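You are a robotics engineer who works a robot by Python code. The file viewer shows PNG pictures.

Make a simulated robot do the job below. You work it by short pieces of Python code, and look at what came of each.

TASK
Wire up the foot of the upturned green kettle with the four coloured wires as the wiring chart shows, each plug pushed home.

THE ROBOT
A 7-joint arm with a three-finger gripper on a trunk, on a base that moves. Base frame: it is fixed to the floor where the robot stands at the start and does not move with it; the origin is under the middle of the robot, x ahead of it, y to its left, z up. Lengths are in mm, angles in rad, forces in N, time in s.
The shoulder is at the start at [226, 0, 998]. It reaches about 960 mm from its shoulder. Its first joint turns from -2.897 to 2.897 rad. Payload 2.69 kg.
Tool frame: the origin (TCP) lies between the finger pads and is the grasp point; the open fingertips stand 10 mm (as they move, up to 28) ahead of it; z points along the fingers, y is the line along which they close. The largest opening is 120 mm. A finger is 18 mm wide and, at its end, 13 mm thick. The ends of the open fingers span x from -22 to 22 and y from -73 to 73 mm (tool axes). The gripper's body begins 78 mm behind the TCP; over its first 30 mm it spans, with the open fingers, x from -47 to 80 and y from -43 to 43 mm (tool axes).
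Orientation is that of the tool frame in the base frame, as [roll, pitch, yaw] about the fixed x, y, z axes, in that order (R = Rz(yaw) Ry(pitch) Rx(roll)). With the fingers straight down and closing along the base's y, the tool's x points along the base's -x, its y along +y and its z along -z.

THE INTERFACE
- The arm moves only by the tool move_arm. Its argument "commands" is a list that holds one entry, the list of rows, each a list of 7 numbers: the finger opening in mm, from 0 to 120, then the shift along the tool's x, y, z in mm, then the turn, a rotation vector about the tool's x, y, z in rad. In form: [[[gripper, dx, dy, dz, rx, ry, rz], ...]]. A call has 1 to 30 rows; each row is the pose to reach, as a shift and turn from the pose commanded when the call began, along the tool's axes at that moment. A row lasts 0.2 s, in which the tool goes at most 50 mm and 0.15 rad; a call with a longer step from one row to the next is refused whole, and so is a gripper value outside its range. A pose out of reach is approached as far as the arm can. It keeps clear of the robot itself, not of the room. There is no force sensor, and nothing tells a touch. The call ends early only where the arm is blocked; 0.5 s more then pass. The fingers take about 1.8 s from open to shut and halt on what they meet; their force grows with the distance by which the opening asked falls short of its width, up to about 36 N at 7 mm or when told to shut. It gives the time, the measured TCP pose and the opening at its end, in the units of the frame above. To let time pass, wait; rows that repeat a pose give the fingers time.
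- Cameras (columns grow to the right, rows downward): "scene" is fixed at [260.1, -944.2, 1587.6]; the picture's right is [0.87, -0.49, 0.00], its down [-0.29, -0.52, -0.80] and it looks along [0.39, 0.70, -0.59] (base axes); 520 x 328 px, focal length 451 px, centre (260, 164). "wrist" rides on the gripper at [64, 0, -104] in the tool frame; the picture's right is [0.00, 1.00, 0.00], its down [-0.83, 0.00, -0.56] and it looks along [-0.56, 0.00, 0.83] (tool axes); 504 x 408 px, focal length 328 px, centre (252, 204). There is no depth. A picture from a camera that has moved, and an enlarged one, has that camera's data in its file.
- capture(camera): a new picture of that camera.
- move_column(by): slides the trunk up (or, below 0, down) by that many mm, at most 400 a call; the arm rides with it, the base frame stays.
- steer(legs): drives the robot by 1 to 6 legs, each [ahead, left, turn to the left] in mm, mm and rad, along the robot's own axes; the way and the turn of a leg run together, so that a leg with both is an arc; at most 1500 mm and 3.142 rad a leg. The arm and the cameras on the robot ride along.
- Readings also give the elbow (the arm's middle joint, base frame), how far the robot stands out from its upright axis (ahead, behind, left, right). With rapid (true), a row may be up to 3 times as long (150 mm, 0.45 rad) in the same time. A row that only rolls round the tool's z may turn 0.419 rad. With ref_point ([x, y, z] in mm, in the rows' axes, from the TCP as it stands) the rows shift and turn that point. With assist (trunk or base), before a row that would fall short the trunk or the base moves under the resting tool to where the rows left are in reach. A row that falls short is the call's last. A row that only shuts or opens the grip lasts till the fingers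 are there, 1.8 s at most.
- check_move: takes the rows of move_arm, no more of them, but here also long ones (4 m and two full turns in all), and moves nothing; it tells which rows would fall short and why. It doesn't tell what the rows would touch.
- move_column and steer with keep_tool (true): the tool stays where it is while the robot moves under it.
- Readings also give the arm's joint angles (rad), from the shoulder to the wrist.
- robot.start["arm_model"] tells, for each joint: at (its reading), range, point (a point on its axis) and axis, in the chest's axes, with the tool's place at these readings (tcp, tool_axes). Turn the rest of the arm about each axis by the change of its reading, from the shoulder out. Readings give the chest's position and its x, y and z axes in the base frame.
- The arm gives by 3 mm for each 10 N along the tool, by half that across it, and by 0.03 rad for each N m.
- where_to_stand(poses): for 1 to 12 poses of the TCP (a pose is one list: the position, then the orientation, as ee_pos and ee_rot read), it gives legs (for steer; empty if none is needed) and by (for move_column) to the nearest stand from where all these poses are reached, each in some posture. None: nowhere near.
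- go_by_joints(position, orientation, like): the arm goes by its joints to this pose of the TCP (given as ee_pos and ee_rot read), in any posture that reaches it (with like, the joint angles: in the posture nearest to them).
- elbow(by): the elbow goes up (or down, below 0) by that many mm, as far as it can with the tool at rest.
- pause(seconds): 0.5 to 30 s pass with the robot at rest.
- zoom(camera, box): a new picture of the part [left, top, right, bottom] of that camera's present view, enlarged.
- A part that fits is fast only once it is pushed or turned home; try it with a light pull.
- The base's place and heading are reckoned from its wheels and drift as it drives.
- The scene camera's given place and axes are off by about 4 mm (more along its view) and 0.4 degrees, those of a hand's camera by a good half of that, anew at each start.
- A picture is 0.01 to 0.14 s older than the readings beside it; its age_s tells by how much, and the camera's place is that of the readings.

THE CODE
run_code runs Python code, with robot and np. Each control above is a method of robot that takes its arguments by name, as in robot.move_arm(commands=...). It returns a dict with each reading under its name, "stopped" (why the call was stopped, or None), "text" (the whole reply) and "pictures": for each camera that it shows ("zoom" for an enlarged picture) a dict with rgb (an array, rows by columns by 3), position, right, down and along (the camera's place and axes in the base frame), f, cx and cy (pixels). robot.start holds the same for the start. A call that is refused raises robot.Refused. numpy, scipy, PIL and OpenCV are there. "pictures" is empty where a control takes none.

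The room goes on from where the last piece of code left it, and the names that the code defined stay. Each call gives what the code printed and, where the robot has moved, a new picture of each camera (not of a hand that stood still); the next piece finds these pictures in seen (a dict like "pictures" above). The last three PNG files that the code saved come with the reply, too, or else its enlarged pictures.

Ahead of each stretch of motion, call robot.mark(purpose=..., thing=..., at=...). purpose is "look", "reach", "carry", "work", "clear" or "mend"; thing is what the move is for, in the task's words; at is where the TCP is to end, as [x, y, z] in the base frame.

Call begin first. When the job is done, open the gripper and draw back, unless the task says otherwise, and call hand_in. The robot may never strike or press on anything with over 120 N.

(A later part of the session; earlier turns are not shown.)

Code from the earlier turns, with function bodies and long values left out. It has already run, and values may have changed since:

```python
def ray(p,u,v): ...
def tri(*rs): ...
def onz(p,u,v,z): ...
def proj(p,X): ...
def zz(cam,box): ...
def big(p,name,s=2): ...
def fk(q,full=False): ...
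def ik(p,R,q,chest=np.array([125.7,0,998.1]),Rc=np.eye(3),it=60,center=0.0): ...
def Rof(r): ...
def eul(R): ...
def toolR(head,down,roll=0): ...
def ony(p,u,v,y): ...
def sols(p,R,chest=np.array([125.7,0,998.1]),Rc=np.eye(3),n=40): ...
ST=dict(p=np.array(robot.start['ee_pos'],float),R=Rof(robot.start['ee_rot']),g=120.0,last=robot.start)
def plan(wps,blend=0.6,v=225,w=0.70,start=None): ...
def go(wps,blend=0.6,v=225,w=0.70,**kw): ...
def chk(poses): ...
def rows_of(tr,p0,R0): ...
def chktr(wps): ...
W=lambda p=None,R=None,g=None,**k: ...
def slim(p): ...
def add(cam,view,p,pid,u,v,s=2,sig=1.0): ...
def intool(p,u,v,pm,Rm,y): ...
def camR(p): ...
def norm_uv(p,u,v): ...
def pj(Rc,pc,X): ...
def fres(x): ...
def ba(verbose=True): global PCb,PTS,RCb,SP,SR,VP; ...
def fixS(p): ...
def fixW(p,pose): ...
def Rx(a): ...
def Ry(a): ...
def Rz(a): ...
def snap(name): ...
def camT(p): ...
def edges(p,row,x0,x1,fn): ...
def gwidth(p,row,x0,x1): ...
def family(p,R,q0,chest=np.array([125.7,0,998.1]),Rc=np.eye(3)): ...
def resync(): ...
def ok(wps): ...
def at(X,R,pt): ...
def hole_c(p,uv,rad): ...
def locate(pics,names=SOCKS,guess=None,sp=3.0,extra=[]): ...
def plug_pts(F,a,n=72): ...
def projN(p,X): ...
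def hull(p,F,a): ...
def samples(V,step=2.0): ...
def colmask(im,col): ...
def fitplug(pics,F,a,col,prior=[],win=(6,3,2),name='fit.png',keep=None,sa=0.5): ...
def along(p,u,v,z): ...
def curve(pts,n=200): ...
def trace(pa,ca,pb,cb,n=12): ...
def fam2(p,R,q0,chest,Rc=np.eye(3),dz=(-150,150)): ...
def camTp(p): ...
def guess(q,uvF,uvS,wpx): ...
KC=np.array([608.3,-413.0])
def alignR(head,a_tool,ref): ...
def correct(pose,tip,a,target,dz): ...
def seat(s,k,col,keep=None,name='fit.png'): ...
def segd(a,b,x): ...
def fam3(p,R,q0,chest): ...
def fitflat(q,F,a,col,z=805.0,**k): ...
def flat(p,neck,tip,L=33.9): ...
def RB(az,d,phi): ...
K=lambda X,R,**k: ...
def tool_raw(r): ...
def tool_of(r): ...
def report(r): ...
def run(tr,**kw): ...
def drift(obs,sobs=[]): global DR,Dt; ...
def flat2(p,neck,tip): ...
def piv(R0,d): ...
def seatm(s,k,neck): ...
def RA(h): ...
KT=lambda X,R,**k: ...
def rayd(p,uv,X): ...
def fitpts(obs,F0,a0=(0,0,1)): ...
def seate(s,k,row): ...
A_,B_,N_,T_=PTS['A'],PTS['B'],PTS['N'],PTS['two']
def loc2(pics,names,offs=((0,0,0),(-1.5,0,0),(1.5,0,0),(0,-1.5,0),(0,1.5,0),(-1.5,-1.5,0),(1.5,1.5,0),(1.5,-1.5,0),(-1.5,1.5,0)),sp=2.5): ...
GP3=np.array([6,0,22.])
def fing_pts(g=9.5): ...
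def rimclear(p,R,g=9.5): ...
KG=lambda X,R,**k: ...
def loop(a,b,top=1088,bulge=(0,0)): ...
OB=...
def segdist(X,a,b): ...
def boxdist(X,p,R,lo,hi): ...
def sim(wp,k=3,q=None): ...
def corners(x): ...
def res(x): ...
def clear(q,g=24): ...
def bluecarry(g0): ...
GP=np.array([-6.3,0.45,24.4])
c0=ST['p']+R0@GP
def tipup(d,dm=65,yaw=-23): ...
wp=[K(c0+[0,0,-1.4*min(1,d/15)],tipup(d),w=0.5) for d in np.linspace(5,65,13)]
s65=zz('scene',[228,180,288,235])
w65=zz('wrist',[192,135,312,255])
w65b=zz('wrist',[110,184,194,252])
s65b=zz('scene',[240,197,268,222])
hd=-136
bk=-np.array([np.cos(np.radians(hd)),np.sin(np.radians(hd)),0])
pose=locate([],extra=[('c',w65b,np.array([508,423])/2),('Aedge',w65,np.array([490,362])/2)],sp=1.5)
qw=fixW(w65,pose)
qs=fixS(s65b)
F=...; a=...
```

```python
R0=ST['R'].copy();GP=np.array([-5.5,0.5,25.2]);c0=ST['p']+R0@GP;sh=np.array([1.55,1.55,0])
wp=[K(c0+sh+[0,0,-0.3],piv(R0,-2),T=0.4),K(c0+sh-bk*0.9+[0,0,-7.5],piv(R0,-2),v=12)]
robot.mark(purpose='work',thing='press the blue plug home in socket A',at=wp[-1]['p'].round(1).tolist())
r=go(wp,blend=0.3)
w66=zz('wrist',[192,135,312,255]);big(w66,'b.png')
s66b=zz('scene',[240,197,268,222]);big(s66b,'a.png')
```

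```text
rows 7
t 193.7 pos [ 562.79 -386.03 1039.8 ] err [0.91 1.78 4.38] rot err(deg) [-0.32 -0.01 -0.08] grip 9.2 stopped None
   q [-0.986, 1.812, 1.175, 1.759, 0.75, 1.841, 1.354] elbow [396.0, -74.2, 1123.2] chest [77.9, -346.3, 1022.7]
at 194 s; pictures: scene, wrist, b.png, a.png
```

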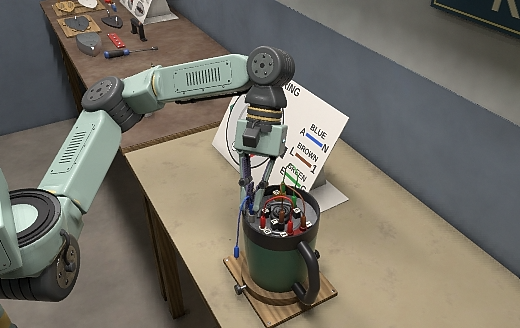

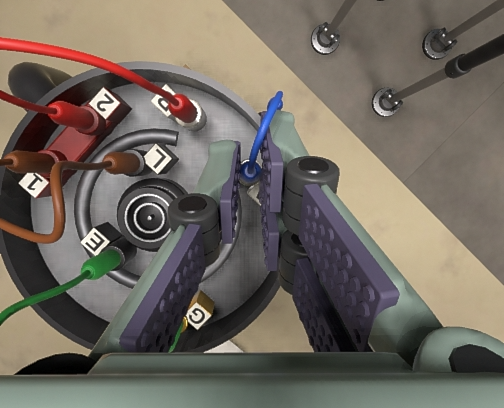

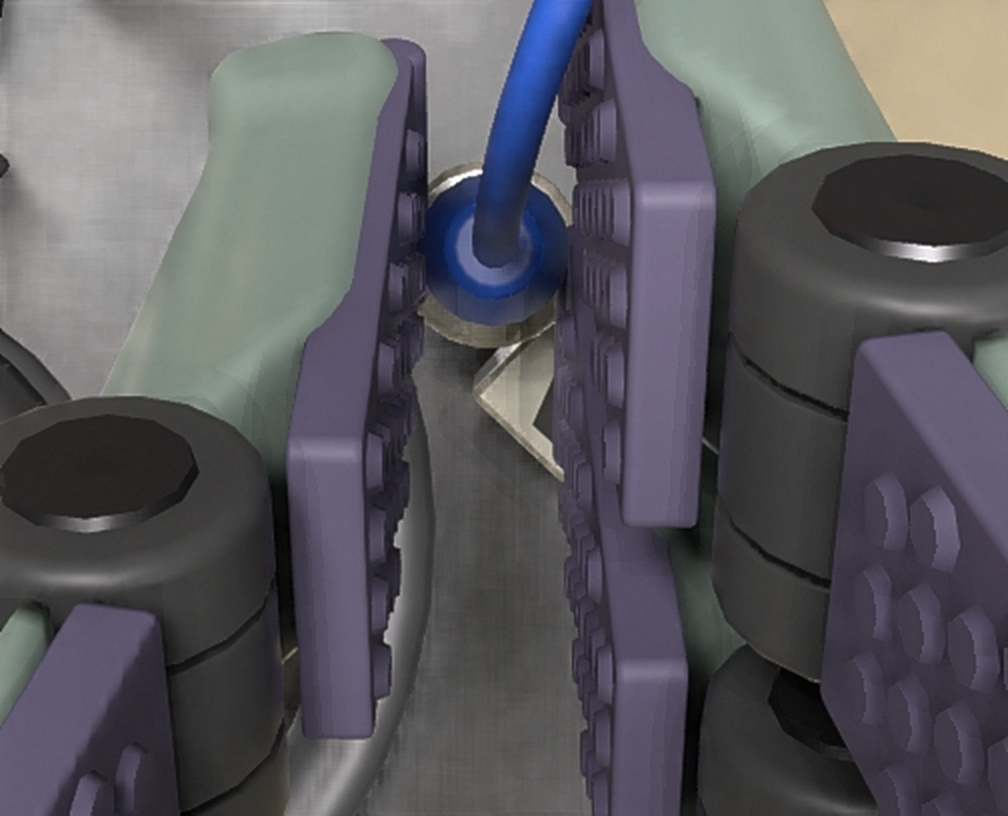

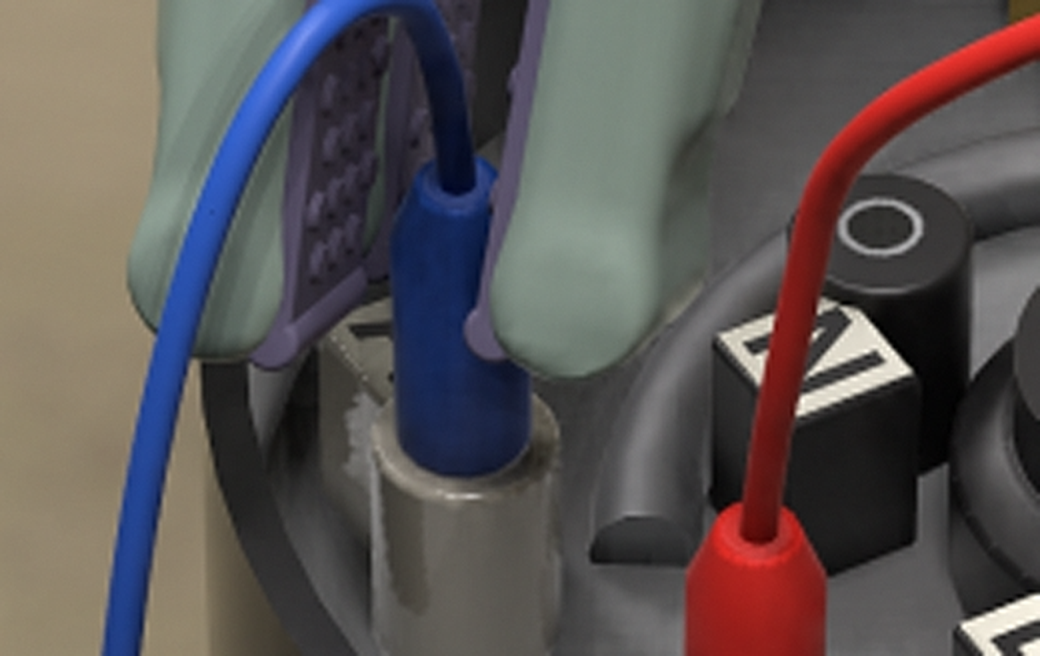

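```python
seate(s66b,'A',477);seatm(s66b,'A',(456,184))
wp=[W(ST['p']+[0.1,0.1,-2.3],v=10)]
robot.mark(purpose='work',thing='press the blue plug home in socket A',at=wp[-1]['p'].round(1).tolist())
r=go(wp,blend=0.2)
w67=zz('wrist',[192,135,312,255]);big(w67,'b.png')
s67b=zz('scene',[240,197,268,222]);big(s67b,'a.png')
```

```text
A face height -0.25
A neck [-0.25  0.13 23.74]
rows 3
t 194.3 pos [ 562.89 -385.93 1039.8 ] err [0.91 1.78 6.68] rot err(deg) [-0.44  0.03 -0.05] grip 9.2 stopped None
   q [-0.986, 1.81, 1.176, 1.758, 0.75, 1.841, 1.356] elbow [396.0, -74.2, 1123.2] chest [77.6, -346.2, 1022.9]
at 194 s; pictures: scene, wrist, b.png, a.png
```

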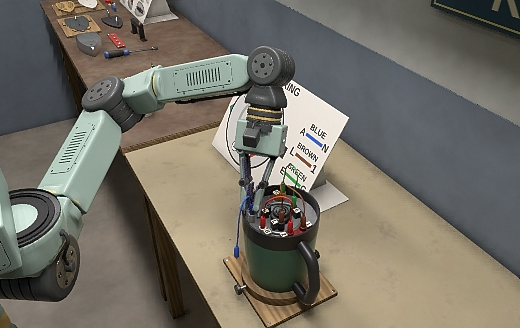

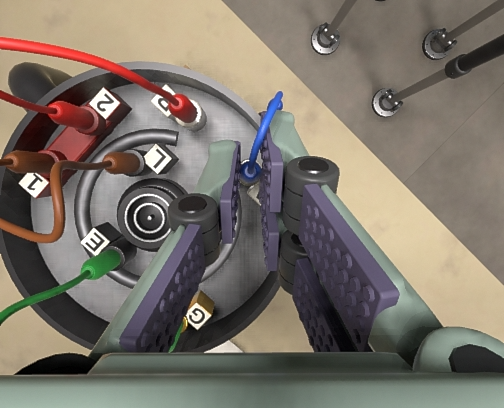

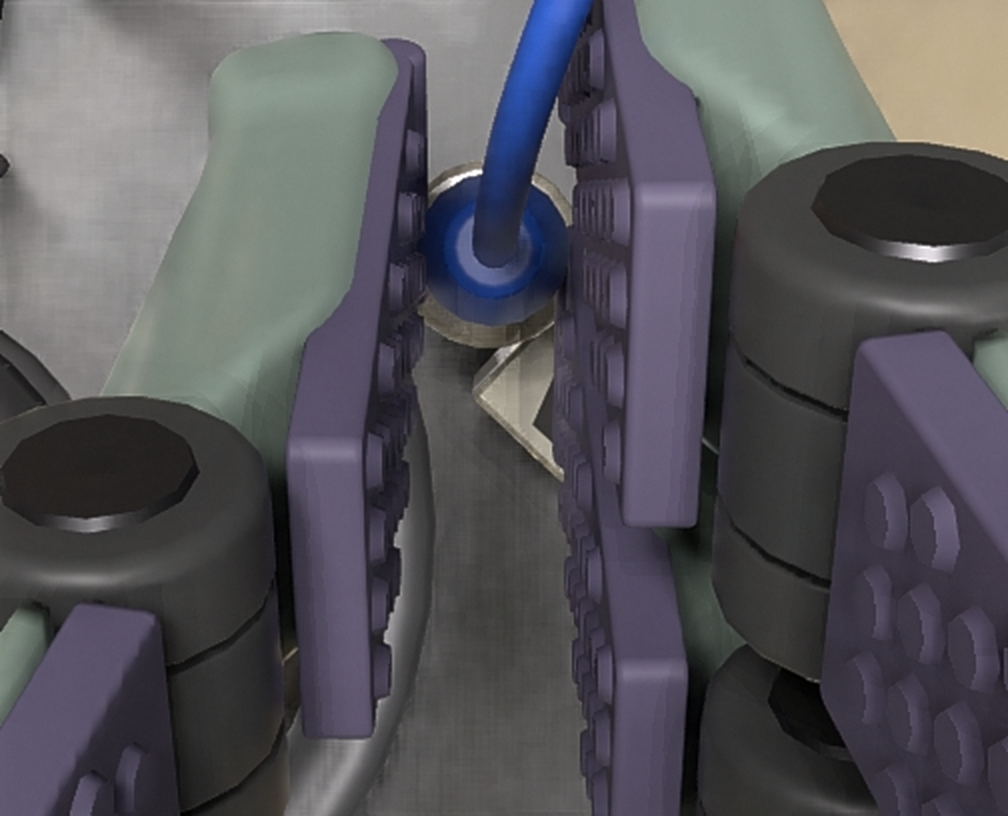

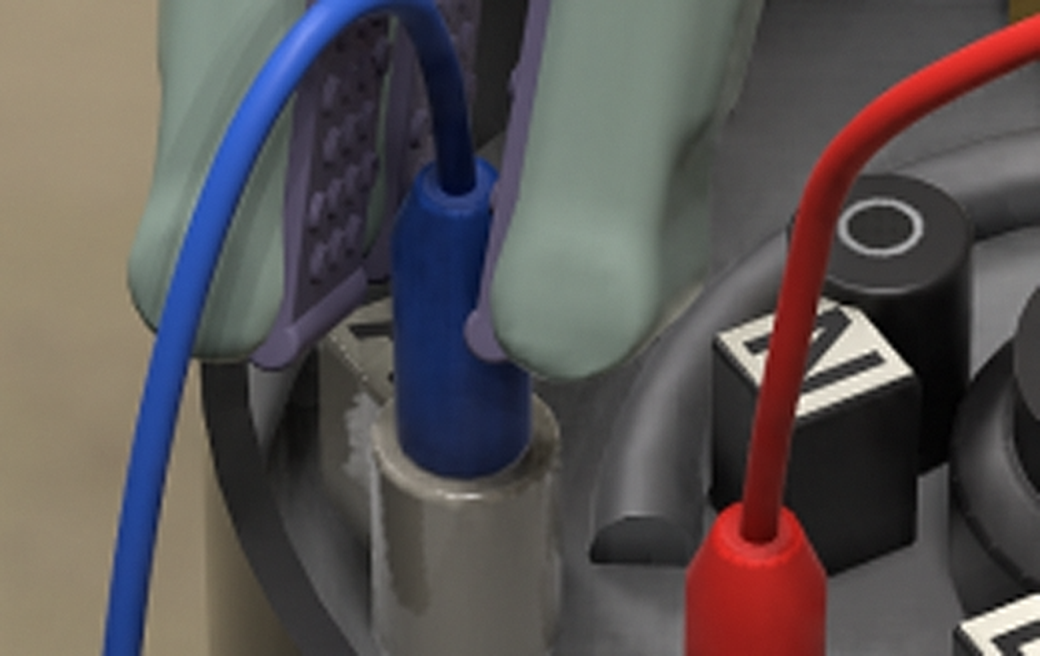

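```python
wp=[W(ST['p']+bk*1.3+[0,0,7.3],v=15)]
robot.mark(purpose='work',thing='light pull on the blue plug in socket A',at=wp[-1]['p'].round(1).tolist())
r=go(wp,blend=0.2)
s68b=zz('scene',[240,197,268,222]);big(s68b,'a.png')
s68=zz('scene',[205,222,275,266]);big(s68,'c.png')
w68=zz('wrist',[230,66,314,134]);big(w68,'b.png');w68c=zz('wrist',[110,184,194,252])
```

```text
rows 4
t 195.3 pos [ 563.4  -387.63 1040.8 ] err [ 0.48 -0.82  0.38] rot err(deg) [-0.14  0.16 -0.1 ] grip 9.2 stopped None
   q [-0.988, 1.827, 1.185, 1.751, 0.738, 1.84, 1.365] elbow [395.9, -74.3, 1128.0] chest [77.4, -346.0, 1020.7]
at 195 s; pictures: scene, wrist, a.png, c.png, b.png
```

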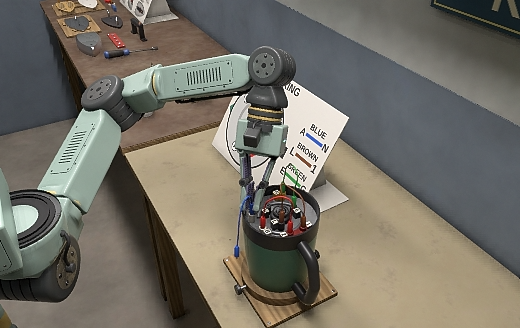

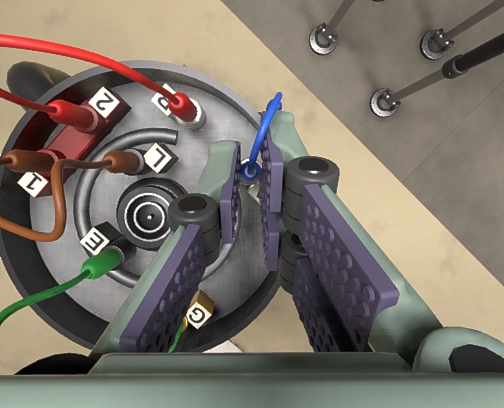

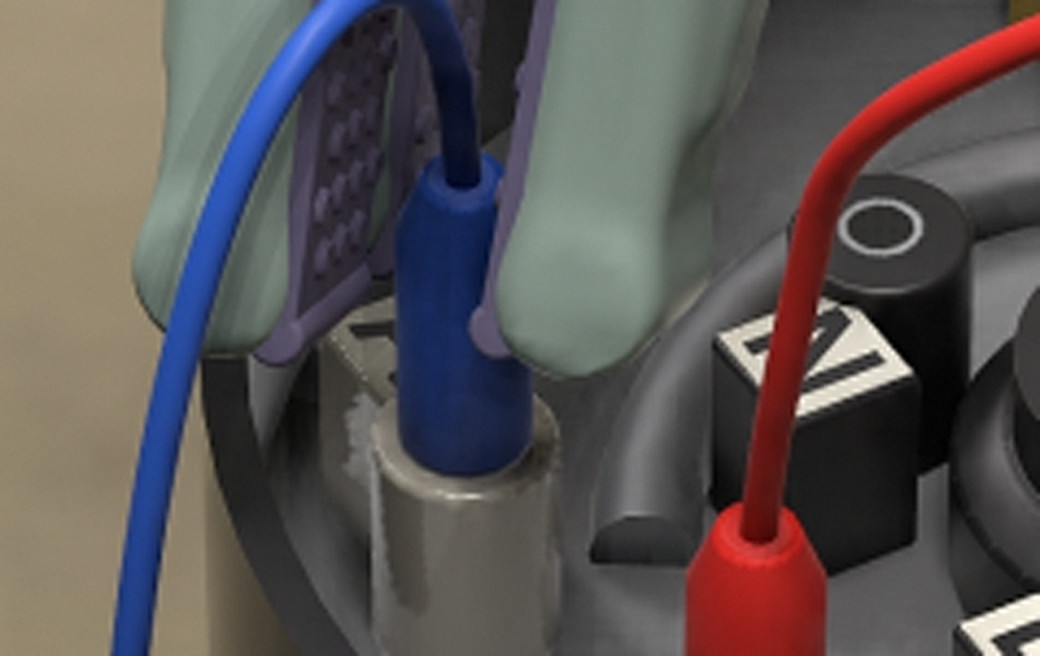

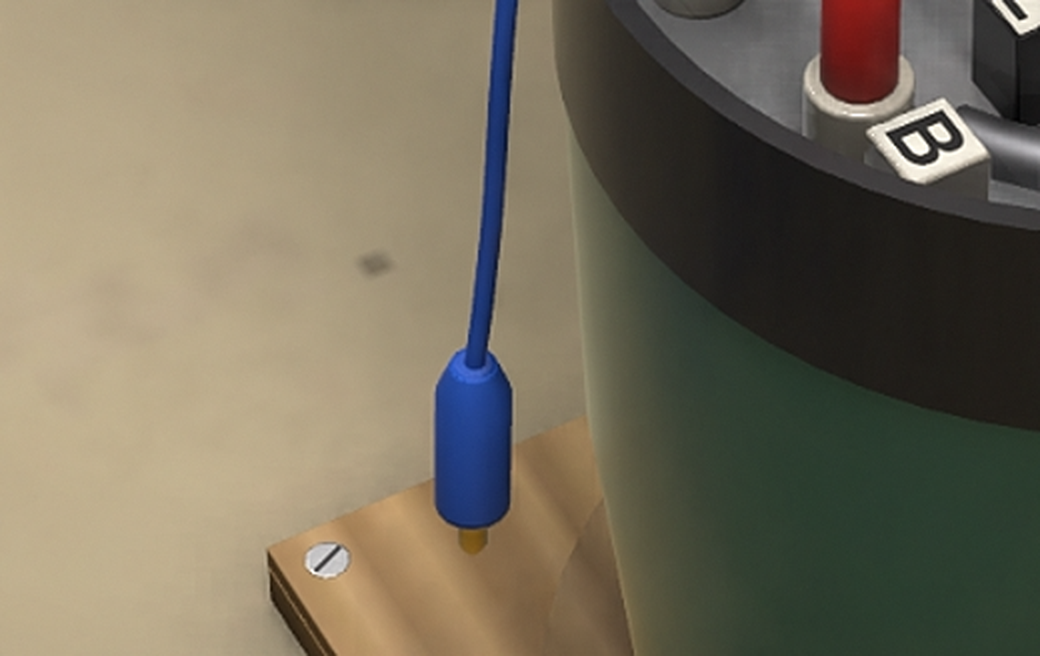

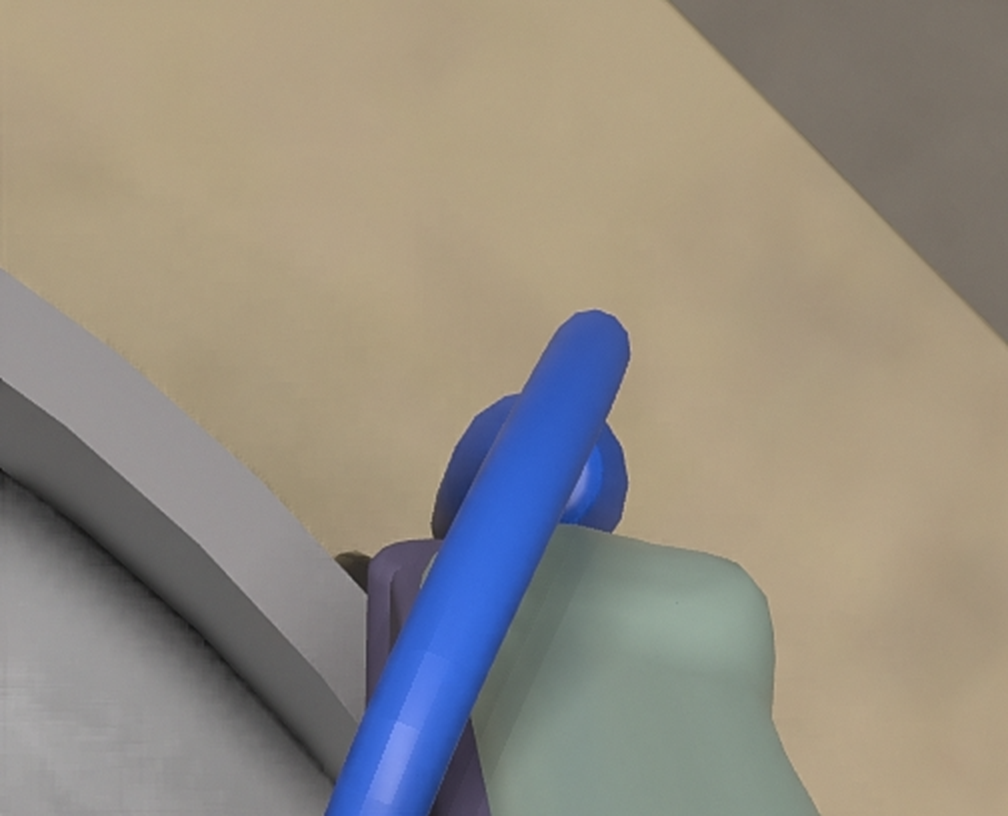

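```python
seate(s68b,'A',475)
pose=tool_of(ST['last']);pose=(pose[0]+[-0.8,1.5,-0.8],pose[1]);print(proj(fixW(w68c,pose),PTS['c'])*2)
qs=fixS(s68);qw=fixW(w68,pose)
N2,e=tri(ray(qs,475/2,365/2),ray(qw,548/2,475/2));print(N2,e,np.hypot(*(N2[:2]-KC[:2])))
F2,a2=fitplug([qs],N2-[0,0,24.7],[0,0,1],'blue',prior=[lambda F,a:(F+a*24.7-N2)/1.0])
print(np.degrees(np.arctan2(*(KC[:2]-F2[:2])[::-1])),np.degrees(np.arctan2(*(F2[:2]-A_[:2])[::-1])),np.hypot(*(F2[:2]-A_[:2])))
big(w68c,'a.png')
```

```text
A face height -0.05
[442.51 346.61]
[ 514.98 -406.64  943.7 ] [0.11, 0.11] 93.5384630029722
face [ 513.88 -406.62  918.  ] axis [0.059, 0.033, 0.998] tip [ 513.32 -406.93  908.42] n [109] med 0.26 sd [0.57 1.21 1.53] [0.12 0.37]
-3.8684176334708424 -161.07804668206052 44.81233961205244
at 195 s; pictures: fit.png, a.png
```

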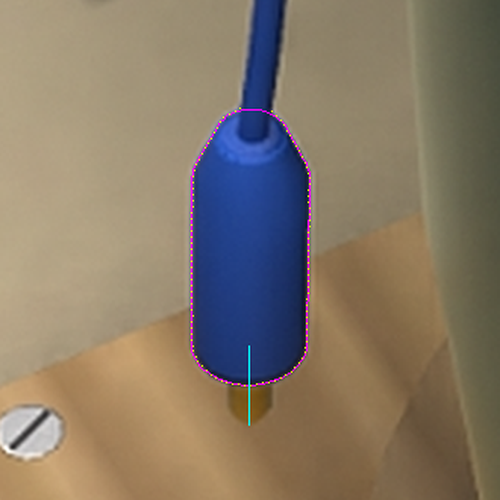

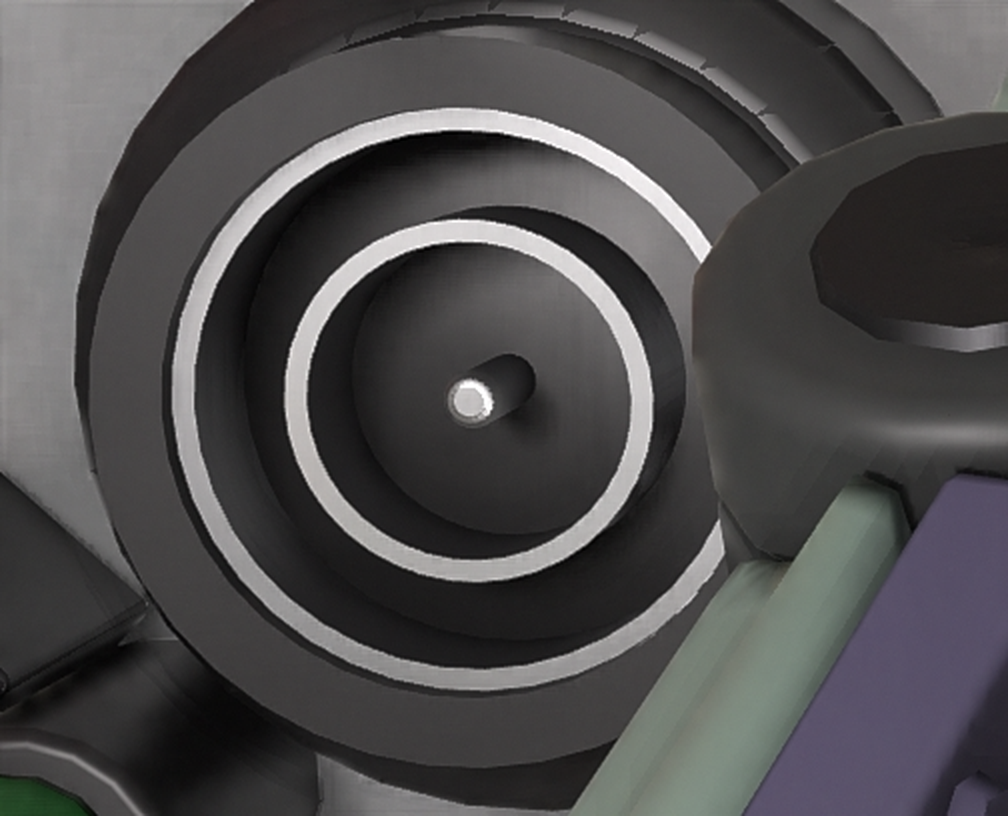

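```python
pose=locate([],extra=[('c',w68c,np.array([469,400])/2)],sp=2)
print(pose[0]-ST['p'])
qw=fixW(w68,pose)
N2,e=tri(ray(qs,475/2,365/2),ray(qw,548/2,475/2));print(N2,e,np.hypot(*(N2[:2]-KC[:2])))
F2,a2=fitplug([qs],N2-[0,0,24.7],[0,0,1],'blue',prior=[lambda F,a:(F+a*24.7-N2)/0.7])
hd=-6;f=np.array([np.cos(np.radians(hd)),np.sin(np.radians(hd)),0]);Rg=toolR(hd,74)
gpt=F2+a2*16;p0=ST['p'].copy()
wp=[W(p0+[0,0,-0.5],g=12,T=0.3),W(p0+[0,0,1],g=17,T=0.4),W(p0+bk*14+[0,0,10],v=60),W(p0+bk*30+[-4,6,21],v=120),
    W([560,-345,1066],toolR(-108,68),g=20),W([512,-348,1060],toolR(-62,72),g=24),W([478,-385,1035],toolR(-20,74),g=26),
    W(at(gpt-f*32+[0,0,45],toolR(-8,74),GP3),toolR(-8,74)),W(at(gpt-f*25+[0,0,8],Rg,GP3),Rg,v=120)]
OB['blue']=np.nan_to_num(np.vstack([loop(A_,F2,top=1050),[[F2[0],F2[1],z] for z in range(910,1024,8)],[[A_[0],A_[1],z] for z in range(1000,1024,8)]]),nan=1024)
print(ok(wp));q=sim(wp,2)
```

```text
locate [('c', [469.0, 400.0])] shift [-1.84 -0.75 -0.36] [-0.    0.01 -0.01] res [ 0. -0.]
[-1.36 -1.57  0.02]
[ 514.16 -408.7   946.04] [0.03, 0.03] 94.23990343486595
face [ 514.65 -404.97  915.92] axis [0.062, 0.039, 0.997] tip [ 514.06 -405.35  906.34] n [109] med 0.23 sd [0.73 1.57 1.98] [0.11 0.44]
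25 every row is in reach
True
0 [ 563. -387. 1040.] [-0.99  1.83  1.18  1.75  0.74  1.84  1.36] 0.0 [ 394.  -76. 1126.] [(107, 7), (40, 11), (231, 192), (212, 135), (260, 207), (87, 0)]
2 [ 563. -387. 1040.] [-0.99  1.83  1.18  1.75  0.74  1.84  1.36] 0.0 [ 394.  -76. 1126.] [(107, 5), (40, 11), (231, 192), (212, 132), (260, 207), (87, 0)]
4 [ 566. -383. 1044.] [-0.99  1.83  1.18  1.73  0.74  1.85  1.37] 0.0 [ 394.  -77. 1128.] [(111, 6), (43, 13), (229, 191), (217, 133), (261, 211), (93, 0)]
6 [ 577. -364. 1058.] [-1.    1.85  1.17  1.67  0.74  1.89  1.39] 0.0 [ 388.  -75. 1134.] [(126, 20), (63, 17), (226, 190), (242, 152), (265, 225), (117, 4)]
8 [ 569. -352. 1064.] [-1.12  1.89  1.15  1.75  0.74  1.79  1.22] 0.0 [ 353.  -56. 1147.] [(136, 25), (84, 35), (246, 217), (260, 163), (279, 231), (123, 12)]
10 [ 556. -346. 1065.] [-1.25  1.94  1.12  1.87  0.73  1.67  0.99] 0.0 [ 312.  -42. 1164.] [(142, 27), (102, 52), (272, 235), (270, 171), (289, 233), (124, 16)]
12 [ 540. -346. 1064.] [-1.37  2.    1.09  1.98  0.72  1.54  0.75] 0.0 [ 271.  -37. 1184.] [(145, 29), (116, 61), (297, 248), (273, 176), (289, 231), (121, 16)]
14 [ 524. -347. 1061.] [-1.5   2.07  1.04  2.09  0.71  1.43  0.5 ] 0.0 [ 231.  -41. 1207.] [(148, 33), (132, 64), (321, 263), (276, 184), (289, 229), (119, 22)]
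16 [ 509. -352. 1057.] [-1.61  2.15  0.98  2.19  0.7   1.33  0.24] 0.0 [ 195.  -54. 1234.] [(148, 33), (133, 66), (341, 274), (273, 186), (289, 225), (115, 18)]
18 [ 496. -366. 1048.] [-1.63  2.16  0.92  2.28  0.76  1.29 -0.13] 0.0 [ 189.  -58. 1240.] [(143, 27), (122, 61), (357, 279), (262, 175), (289, 216), (105, 11)]
20 [ 483. -380. 1038.] [-1.58  2.16  0.87  2.35  0.83  1.31 -0.54] 0.0 [ 201.  -60. 1241.] [(138, 27), (113, 61), (370, 287), (251, 166), (289, 206), (96, 11)]
22 [ 475. -395. 1004.] [-1.48  2.16  0.91  2.45  0.95  1.31 -0.97] 0.0 [ 230.  -63. 1240.] [(112, 33), (93, 42), (368, 282), (223, 154), (285, 172), (72, 12)]
24 [ 478. -400.  965.] [-1.41  2.16  1.02  2.51  1.06  1.25 -1.15] 0.0 [ 253.  -66. 1237.] [(80, 30), (76, 26), (349, 263), (197, 148), (246, 133), (44, 8)]
25 [ 479. -400.  959.] [-1.4   2.16  1.04  2.52  1.08  1.24 -1.16] 0.0 [ 256.  -67. 1237.] [(76, 27), (74, 24), (346, 260), (193, 147), (241, 128), (40, 5)]
at 195 s; pictures: scene, wrist, fit.png
```

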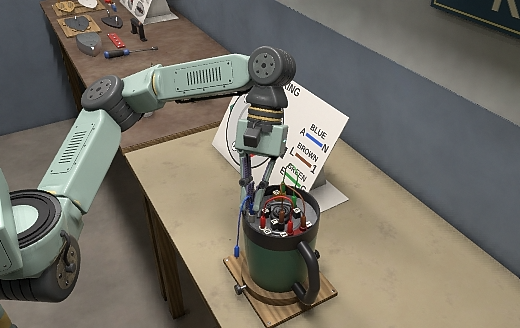

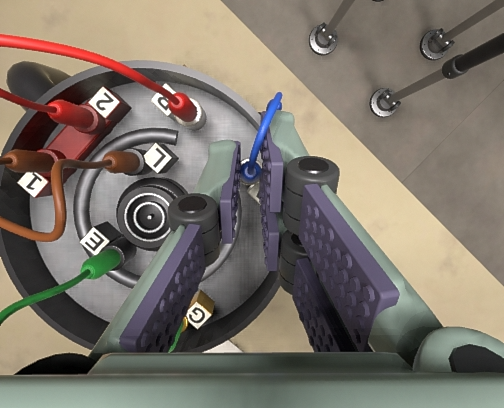

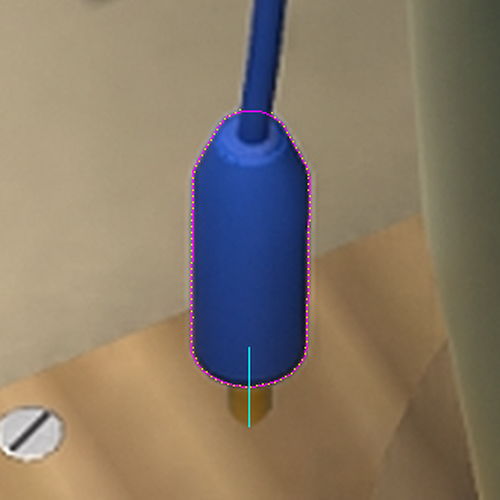

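```python
F2=N2-a2*24.7;gpt=F2+a2*16
wp=wp[:-2]+[W(at(gpt-f*32+[0,0,45],toolR(-8,74),GP3),toolR(-8,74)),W(at(gpt-f*26+[0,0,6],Rg,GP3),Rg,v=120)]
if ok(wp):
    robot.mark(purpose='reach',thing='blue wire, second plug',at=wp[-1]['p'].round(1).tolist())
    r=go(wp,blend=0.4)
    s69=zz('scene',[205,222,275,266]);big(s69,'a.png')
    w69=zz('wrist',[202,52,302,133]);big(w69,'b.png')
```

```text
26 every row is in reach
rows 26
t 201.0 pos [ 476.98 -403.47  964.9 ] err [0.99 1.61 2.04] rot err(deg) [ 0.03 -0.05 -0.12] grip 25.6 stopped None
   q [-1.206, 1.901, 0.997, 2.51, 1.189, 1.538, -1.3] elbow [323.5, -44.6, 1155.2] chest [78.1, -345.9, 1019.1]
at 201 s; pictures: scene, wrist, a.png, b.png
```

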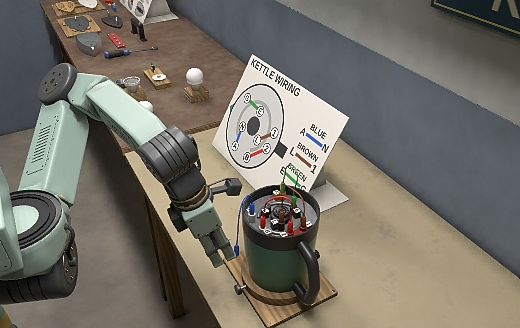

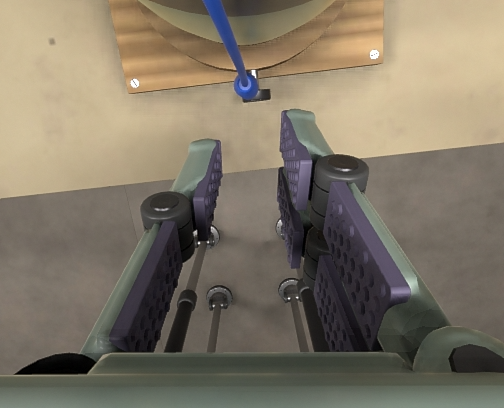

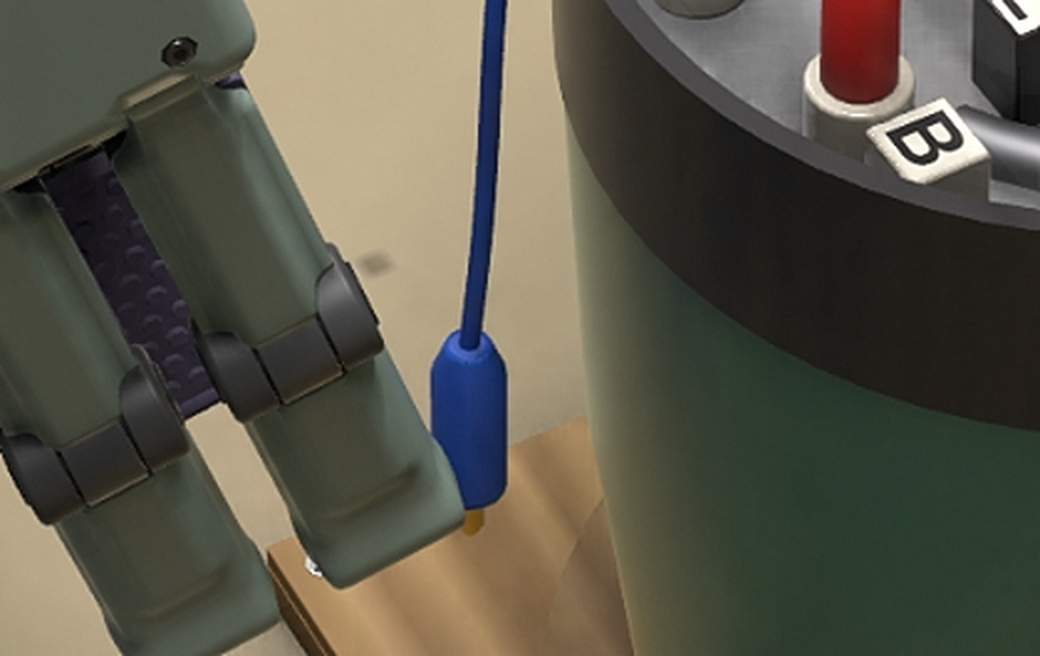

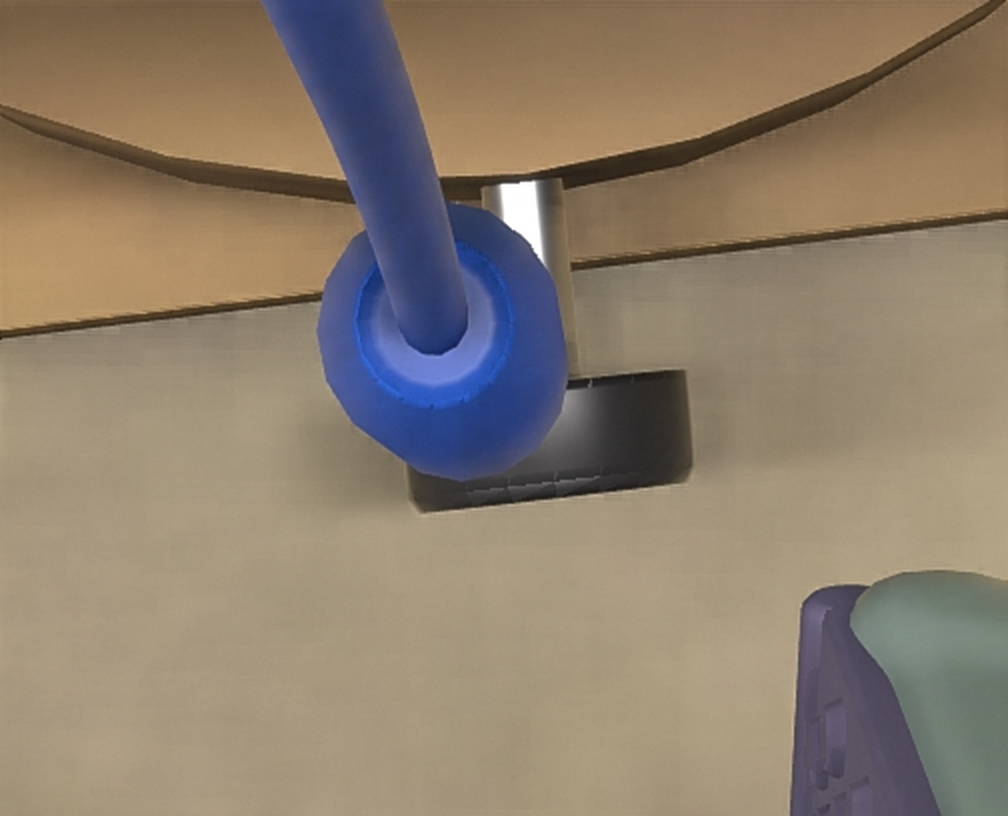

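```python
pose=(ST['p']+[0,0.5,1.3],ST['R'])
qw=fixW(w69,pose);qs=fixS(s69)
N2,e=tri(ray(qs,470/2,347/2),ray(qw,434/2,321/2));print(N2,e)
F3,a3=fitplug([qw,qs],N2-a2*24.7,a2,'blue',win=(8,4,2))
print(ST['R'].T@a3, ST['R'].T@(F3+a3*16-pose[0]),np.hypot(*((F3+a3*16)[:2]-KC[:2])))
```

```text
[ 514.4  -407.02  947.7 ] [0.07, 0.07]
face [ 513.45 -407.7   923.3 ] axis [0.026, 0.025, 0.999] tip [ 513.21 -407.95  913.7 ] n [190, 92] med 1.66 sd [0.01 0.01 0.05] [0.06 0.05]
[ 0.3  -0.03 -0.95] [29.62 -1.26 34.36] 94.60794043289792
at 201 s; pictures: fit.png
```

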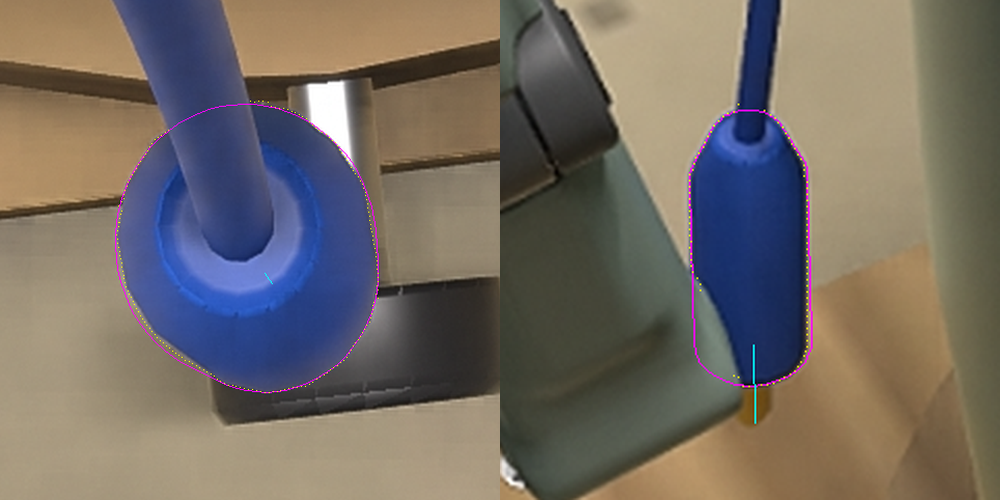

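```python
F=np.array([513.35,-407.7,923.1]);a=np.array([0.035,0.025,1]);a/=np.linalg.norm(a)
Rg=toolR(-6,73);tg=at(F+a*15.5,Rg,[6,0.3,22])-[0,0.5,1.3]
print(tg,Rg.T@a)
wp=[W(tg,Rg,g=20,v=60),W(g=6.5,T=0.6),W(T=0.3)]
if ok(wp):
    robot.mark(purpose='reach',thing='blue wire, second plug',at=tg.round(1).tolist())
    r=go(wp,blend=0.25)
    w70=zz('wrist',[202,105,302,205]);big(w70,'b.png')
    s70=zz('scene',[205,222,275,266]);big(s70,'a.png')
```

```text
[ 501.82 -406.24  956.57] [ 0.32 -0.03 -0.95]
9 every row is in reach
rows 8
t 203.0 pos [ 502.9  -406.04  956.2 ] err [ 1.08  0.2  -0.37] rot err(deg) [-0.01  0.21  0.21] grip 9.0 stopped None
   q [-1.18, 1.902, 1.075, 2.47, 1.264, 1.51, -1.279] elbow [334.3, -46.6, 1154.7] chest [78.0, -346.0, 1019.2]
at 203 s; pictures: scene, wrist, b.png, a.png
```

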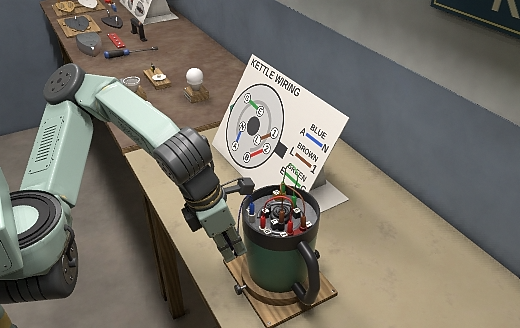

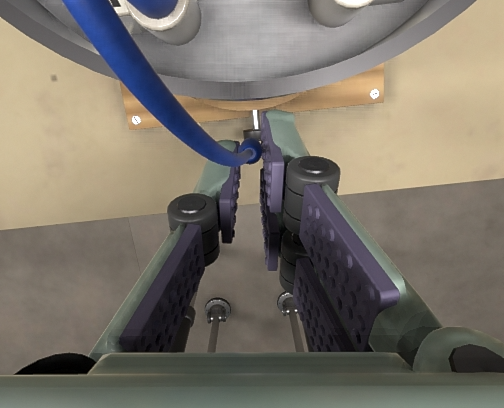

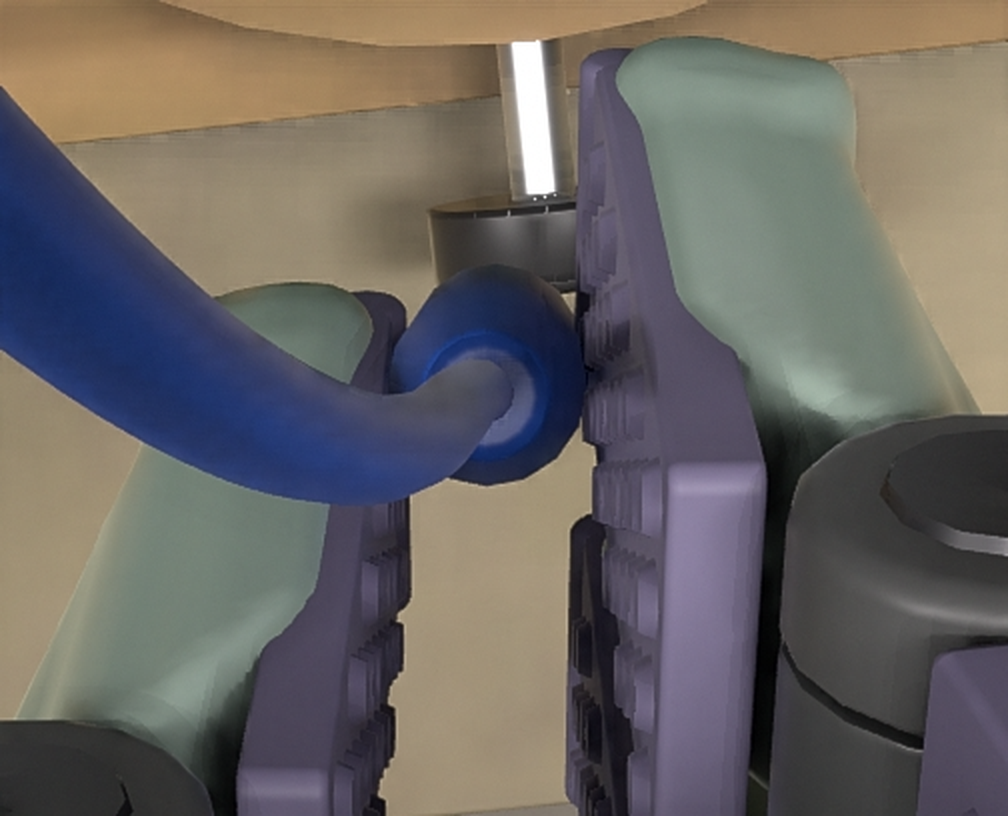

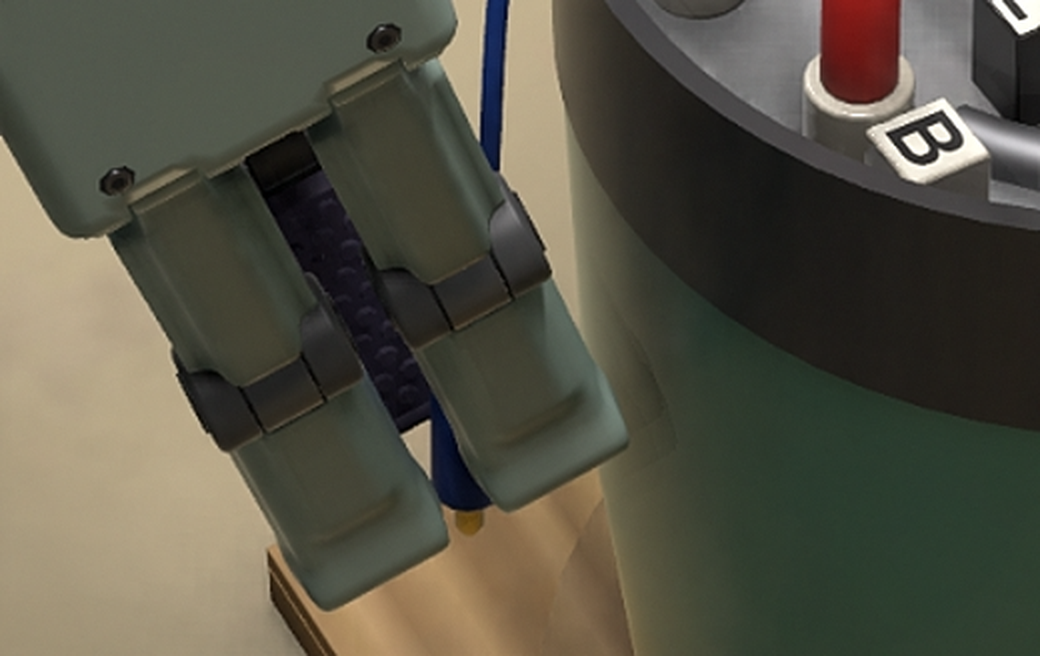

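```python
pose=(ST['p']+[0,0.5,1.3],ST['R'])
qw=fixW(w70,pose);qs=fixS(s70)
F,a=fitpts([(qw,(486,394),24.7,0.1),(qw,(488,388),19.7,0.15),(qw,(498,349),0,0.2),(qs,(470,534),-9.2,0.3)],F)
TIP=pose[1].T@(F-a*9.2-pose[0]);A2=pose[1].T@a;print(F,a,TIP,A2)
t0=ST['p']+ST['R']@TIP
wp=[KT(t0+[-3,0,40],RA(-8),v=120),KT([508,-398,1020],RA(-18)),KT([530,-362,1024],RA(-45),v=130),KT([572,-356,1024],RA(-76),v=130),KT(N_+[0,6,18],RA(-92),v=110),KT(N_+[0,0,6.5],RA(-92),v=50)]
OB['blue']=np.array([[A_[0],A_[1],z] for z in range(1000,1075,5)])
print(ok(wp));q=sim(wp,2)
tr=plan(wp,blend=0.45)
for p,R,g in tr:
    t=p+R@TIP;print(t,round(np.hypot(*(t[:2]-KC[:2])),1),rimclear(p,R))
```

```text
res [0.4 1.  1.  0.8]
[ 513.34 -407.8   923.02] [0.04 0.02 1.  ] [-2.08  1.06 45.41] [ 0.33 -0.02 -0.94]
16 every row is in reach
True
0 [ 501. -406.  961.] [-1.18  1.91  1.05  2.47  1.25  1.52 -1.27] 0.0 [ 333.  -48. 1154.] [(63, 11), (55, 6), (332, 249), (178, 135), (242, 130), (50, 0)]
2 [ 497. -404. 1003.] [-1.2   1.92  0.93  2.42  1.18  1.58 -1.19] 0.0 [ 324.  -48. 1163.] [(100, 12), (74, 28), (356, 271), (205, 138), (282, 171), (70, 30)]
4 [ 499. -389. 1059.] [-1.21  1.87  0.79  2.31  1.09  1.69 -0.9 ] 0.0 [ 320.  -40. 1150.] [(149, 35), (113, 42), (375, 291), (252, 159), (285, 226), (104, 24)]
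6 [ 512. -367. 1066.] [-1.21  1.76  0.77  2.24  1.09  1.76 -0.57] 0.0 [ 326.  -29. 1110.] [(154, 41), (126, 49), (358, 280), (267, 173), (271, 234), (106, 20)]
8 [ 530. -351. 1068.] [-1.17  1.67  0.78  2.15  1.1   1.82 -0.25] 0.0 [ 340.  -28. 1079.] [(153, 39), (134, 56), (335, 266), (274, 179), (243, 235), (105, 18)]
10 [ 553. -346. 1068.] [-1.1   1.61  0.79  2.04  1.12  1.88  0.04] 0.0 [ 364.  -38. 1059.] [(149, 35), (121, 57), (306, 249), (273, 178), (218, 235), (103, 13)]
12 [ 577. -352. 1065.] [-1.01  1.59  0.81  1.93  1.13  1.94  0.32] 0.0 [ 392.  -56. 1049.] [(142, 27), (99, 35), (275, 226), (264, 169), (200, 233), (99, 12)]
14 [ 593. -370. 1056.] [-0.92  1.57  0.84  1.86  1.15  1.96  0.49] 0.0 [ 416.  -74. 1042.] [(130, 22), (72, 17), (251, 212), (243, 146), (190, 223), (86, 11)]
16 [ 594. -375. 1049.] [-0.92  1.56  0.86  1.87  1.16  1.95  0.49] 0.0 [ 418.  -76. 1038.] [(123, 20), (64, 16), (247, 209), (235, 139), (186, 217), (79, 8)]
[ 512.57 -408.47  917.44] 95.8 (3.9, 928.1)
[ 511.51 -408.39  931.86] 96.9 (5.5, 942.0)
[ 510.06 -406.46  959.24] 98.5 (7.6, 968.9)
[ 509.32 -401.61  992.27] 99.6 (15.6, 1001.7)
[ 511.56 -393.69 1015.08] 98.6 (36.2, 1024.5)
[ 516.8  -384.26 1021.55] 95.9 (40.9, 1031.0)
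[ 522.89 -374.26 1022.66] 93.8 (41.1, 1032.1)
[ 529.73 -365.99 1023.54] 91.6 (41.2, 1033.0)
[ 538.36 -361.41 1023.96] 86.9 (39.9, 1033.4)
[ 548.45 -359.8  1024.  ] 80.1 (37.4, 1033.4)
[ 558.57 -358.32 1024.  ] 73.9 (35.5, 1033.4)
[ 568.66 -358.8  1023.51] 67.1 (33.4, 1032.9)
[ 578.84 -365.   1021.69] 56.3 (28.1, 1031.1)
[ 587.96 -375.44 1018.08] 42.7 (23.5, 1027.5)
[ 592.92 -383.38 1012.43] 33.4 (19.7, 1021.9)
[ 593.83 -386.84 1007.54] 29.9 (17.5, 1017.0)
[ 593.83 -387.8  1005.69] 29.1 (16.8, 1015.1)
at 203 s; pictures: scene, wrist
```

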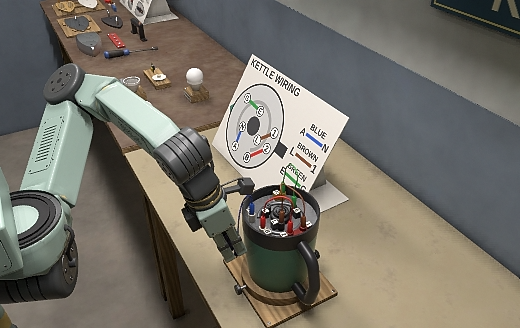

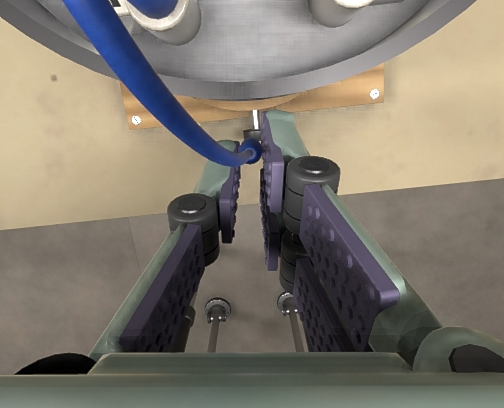

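```python
robot.mark(purpose='carry',thing='blue wire, second plug to socket N',at=wp[-1]['p'].round(1).tolist())
r=run(tr)
s71=zz('scene',[240,185,300,223]);big(s71,'a.png')
w71=zz('wrist',[202,105,302,205]);big(w71,'b.png')
```

```text
t 206.8 pos [ 593.93 -373.48 1049.6 ] err [-0.41  1.22  0.37] rot err(deg) [-0.03  0.1   0.02] grip 9.0 stopped None
   q [-1.068, 1.763, 1.033, 1.873, 1.002, 1.724, 0.616] elbow [373.7, -51.1, 1108.6] chest [77.2, -346.5, 1022.5]
at 207 s; pictures: scene, wrist, a.png, b.png
```

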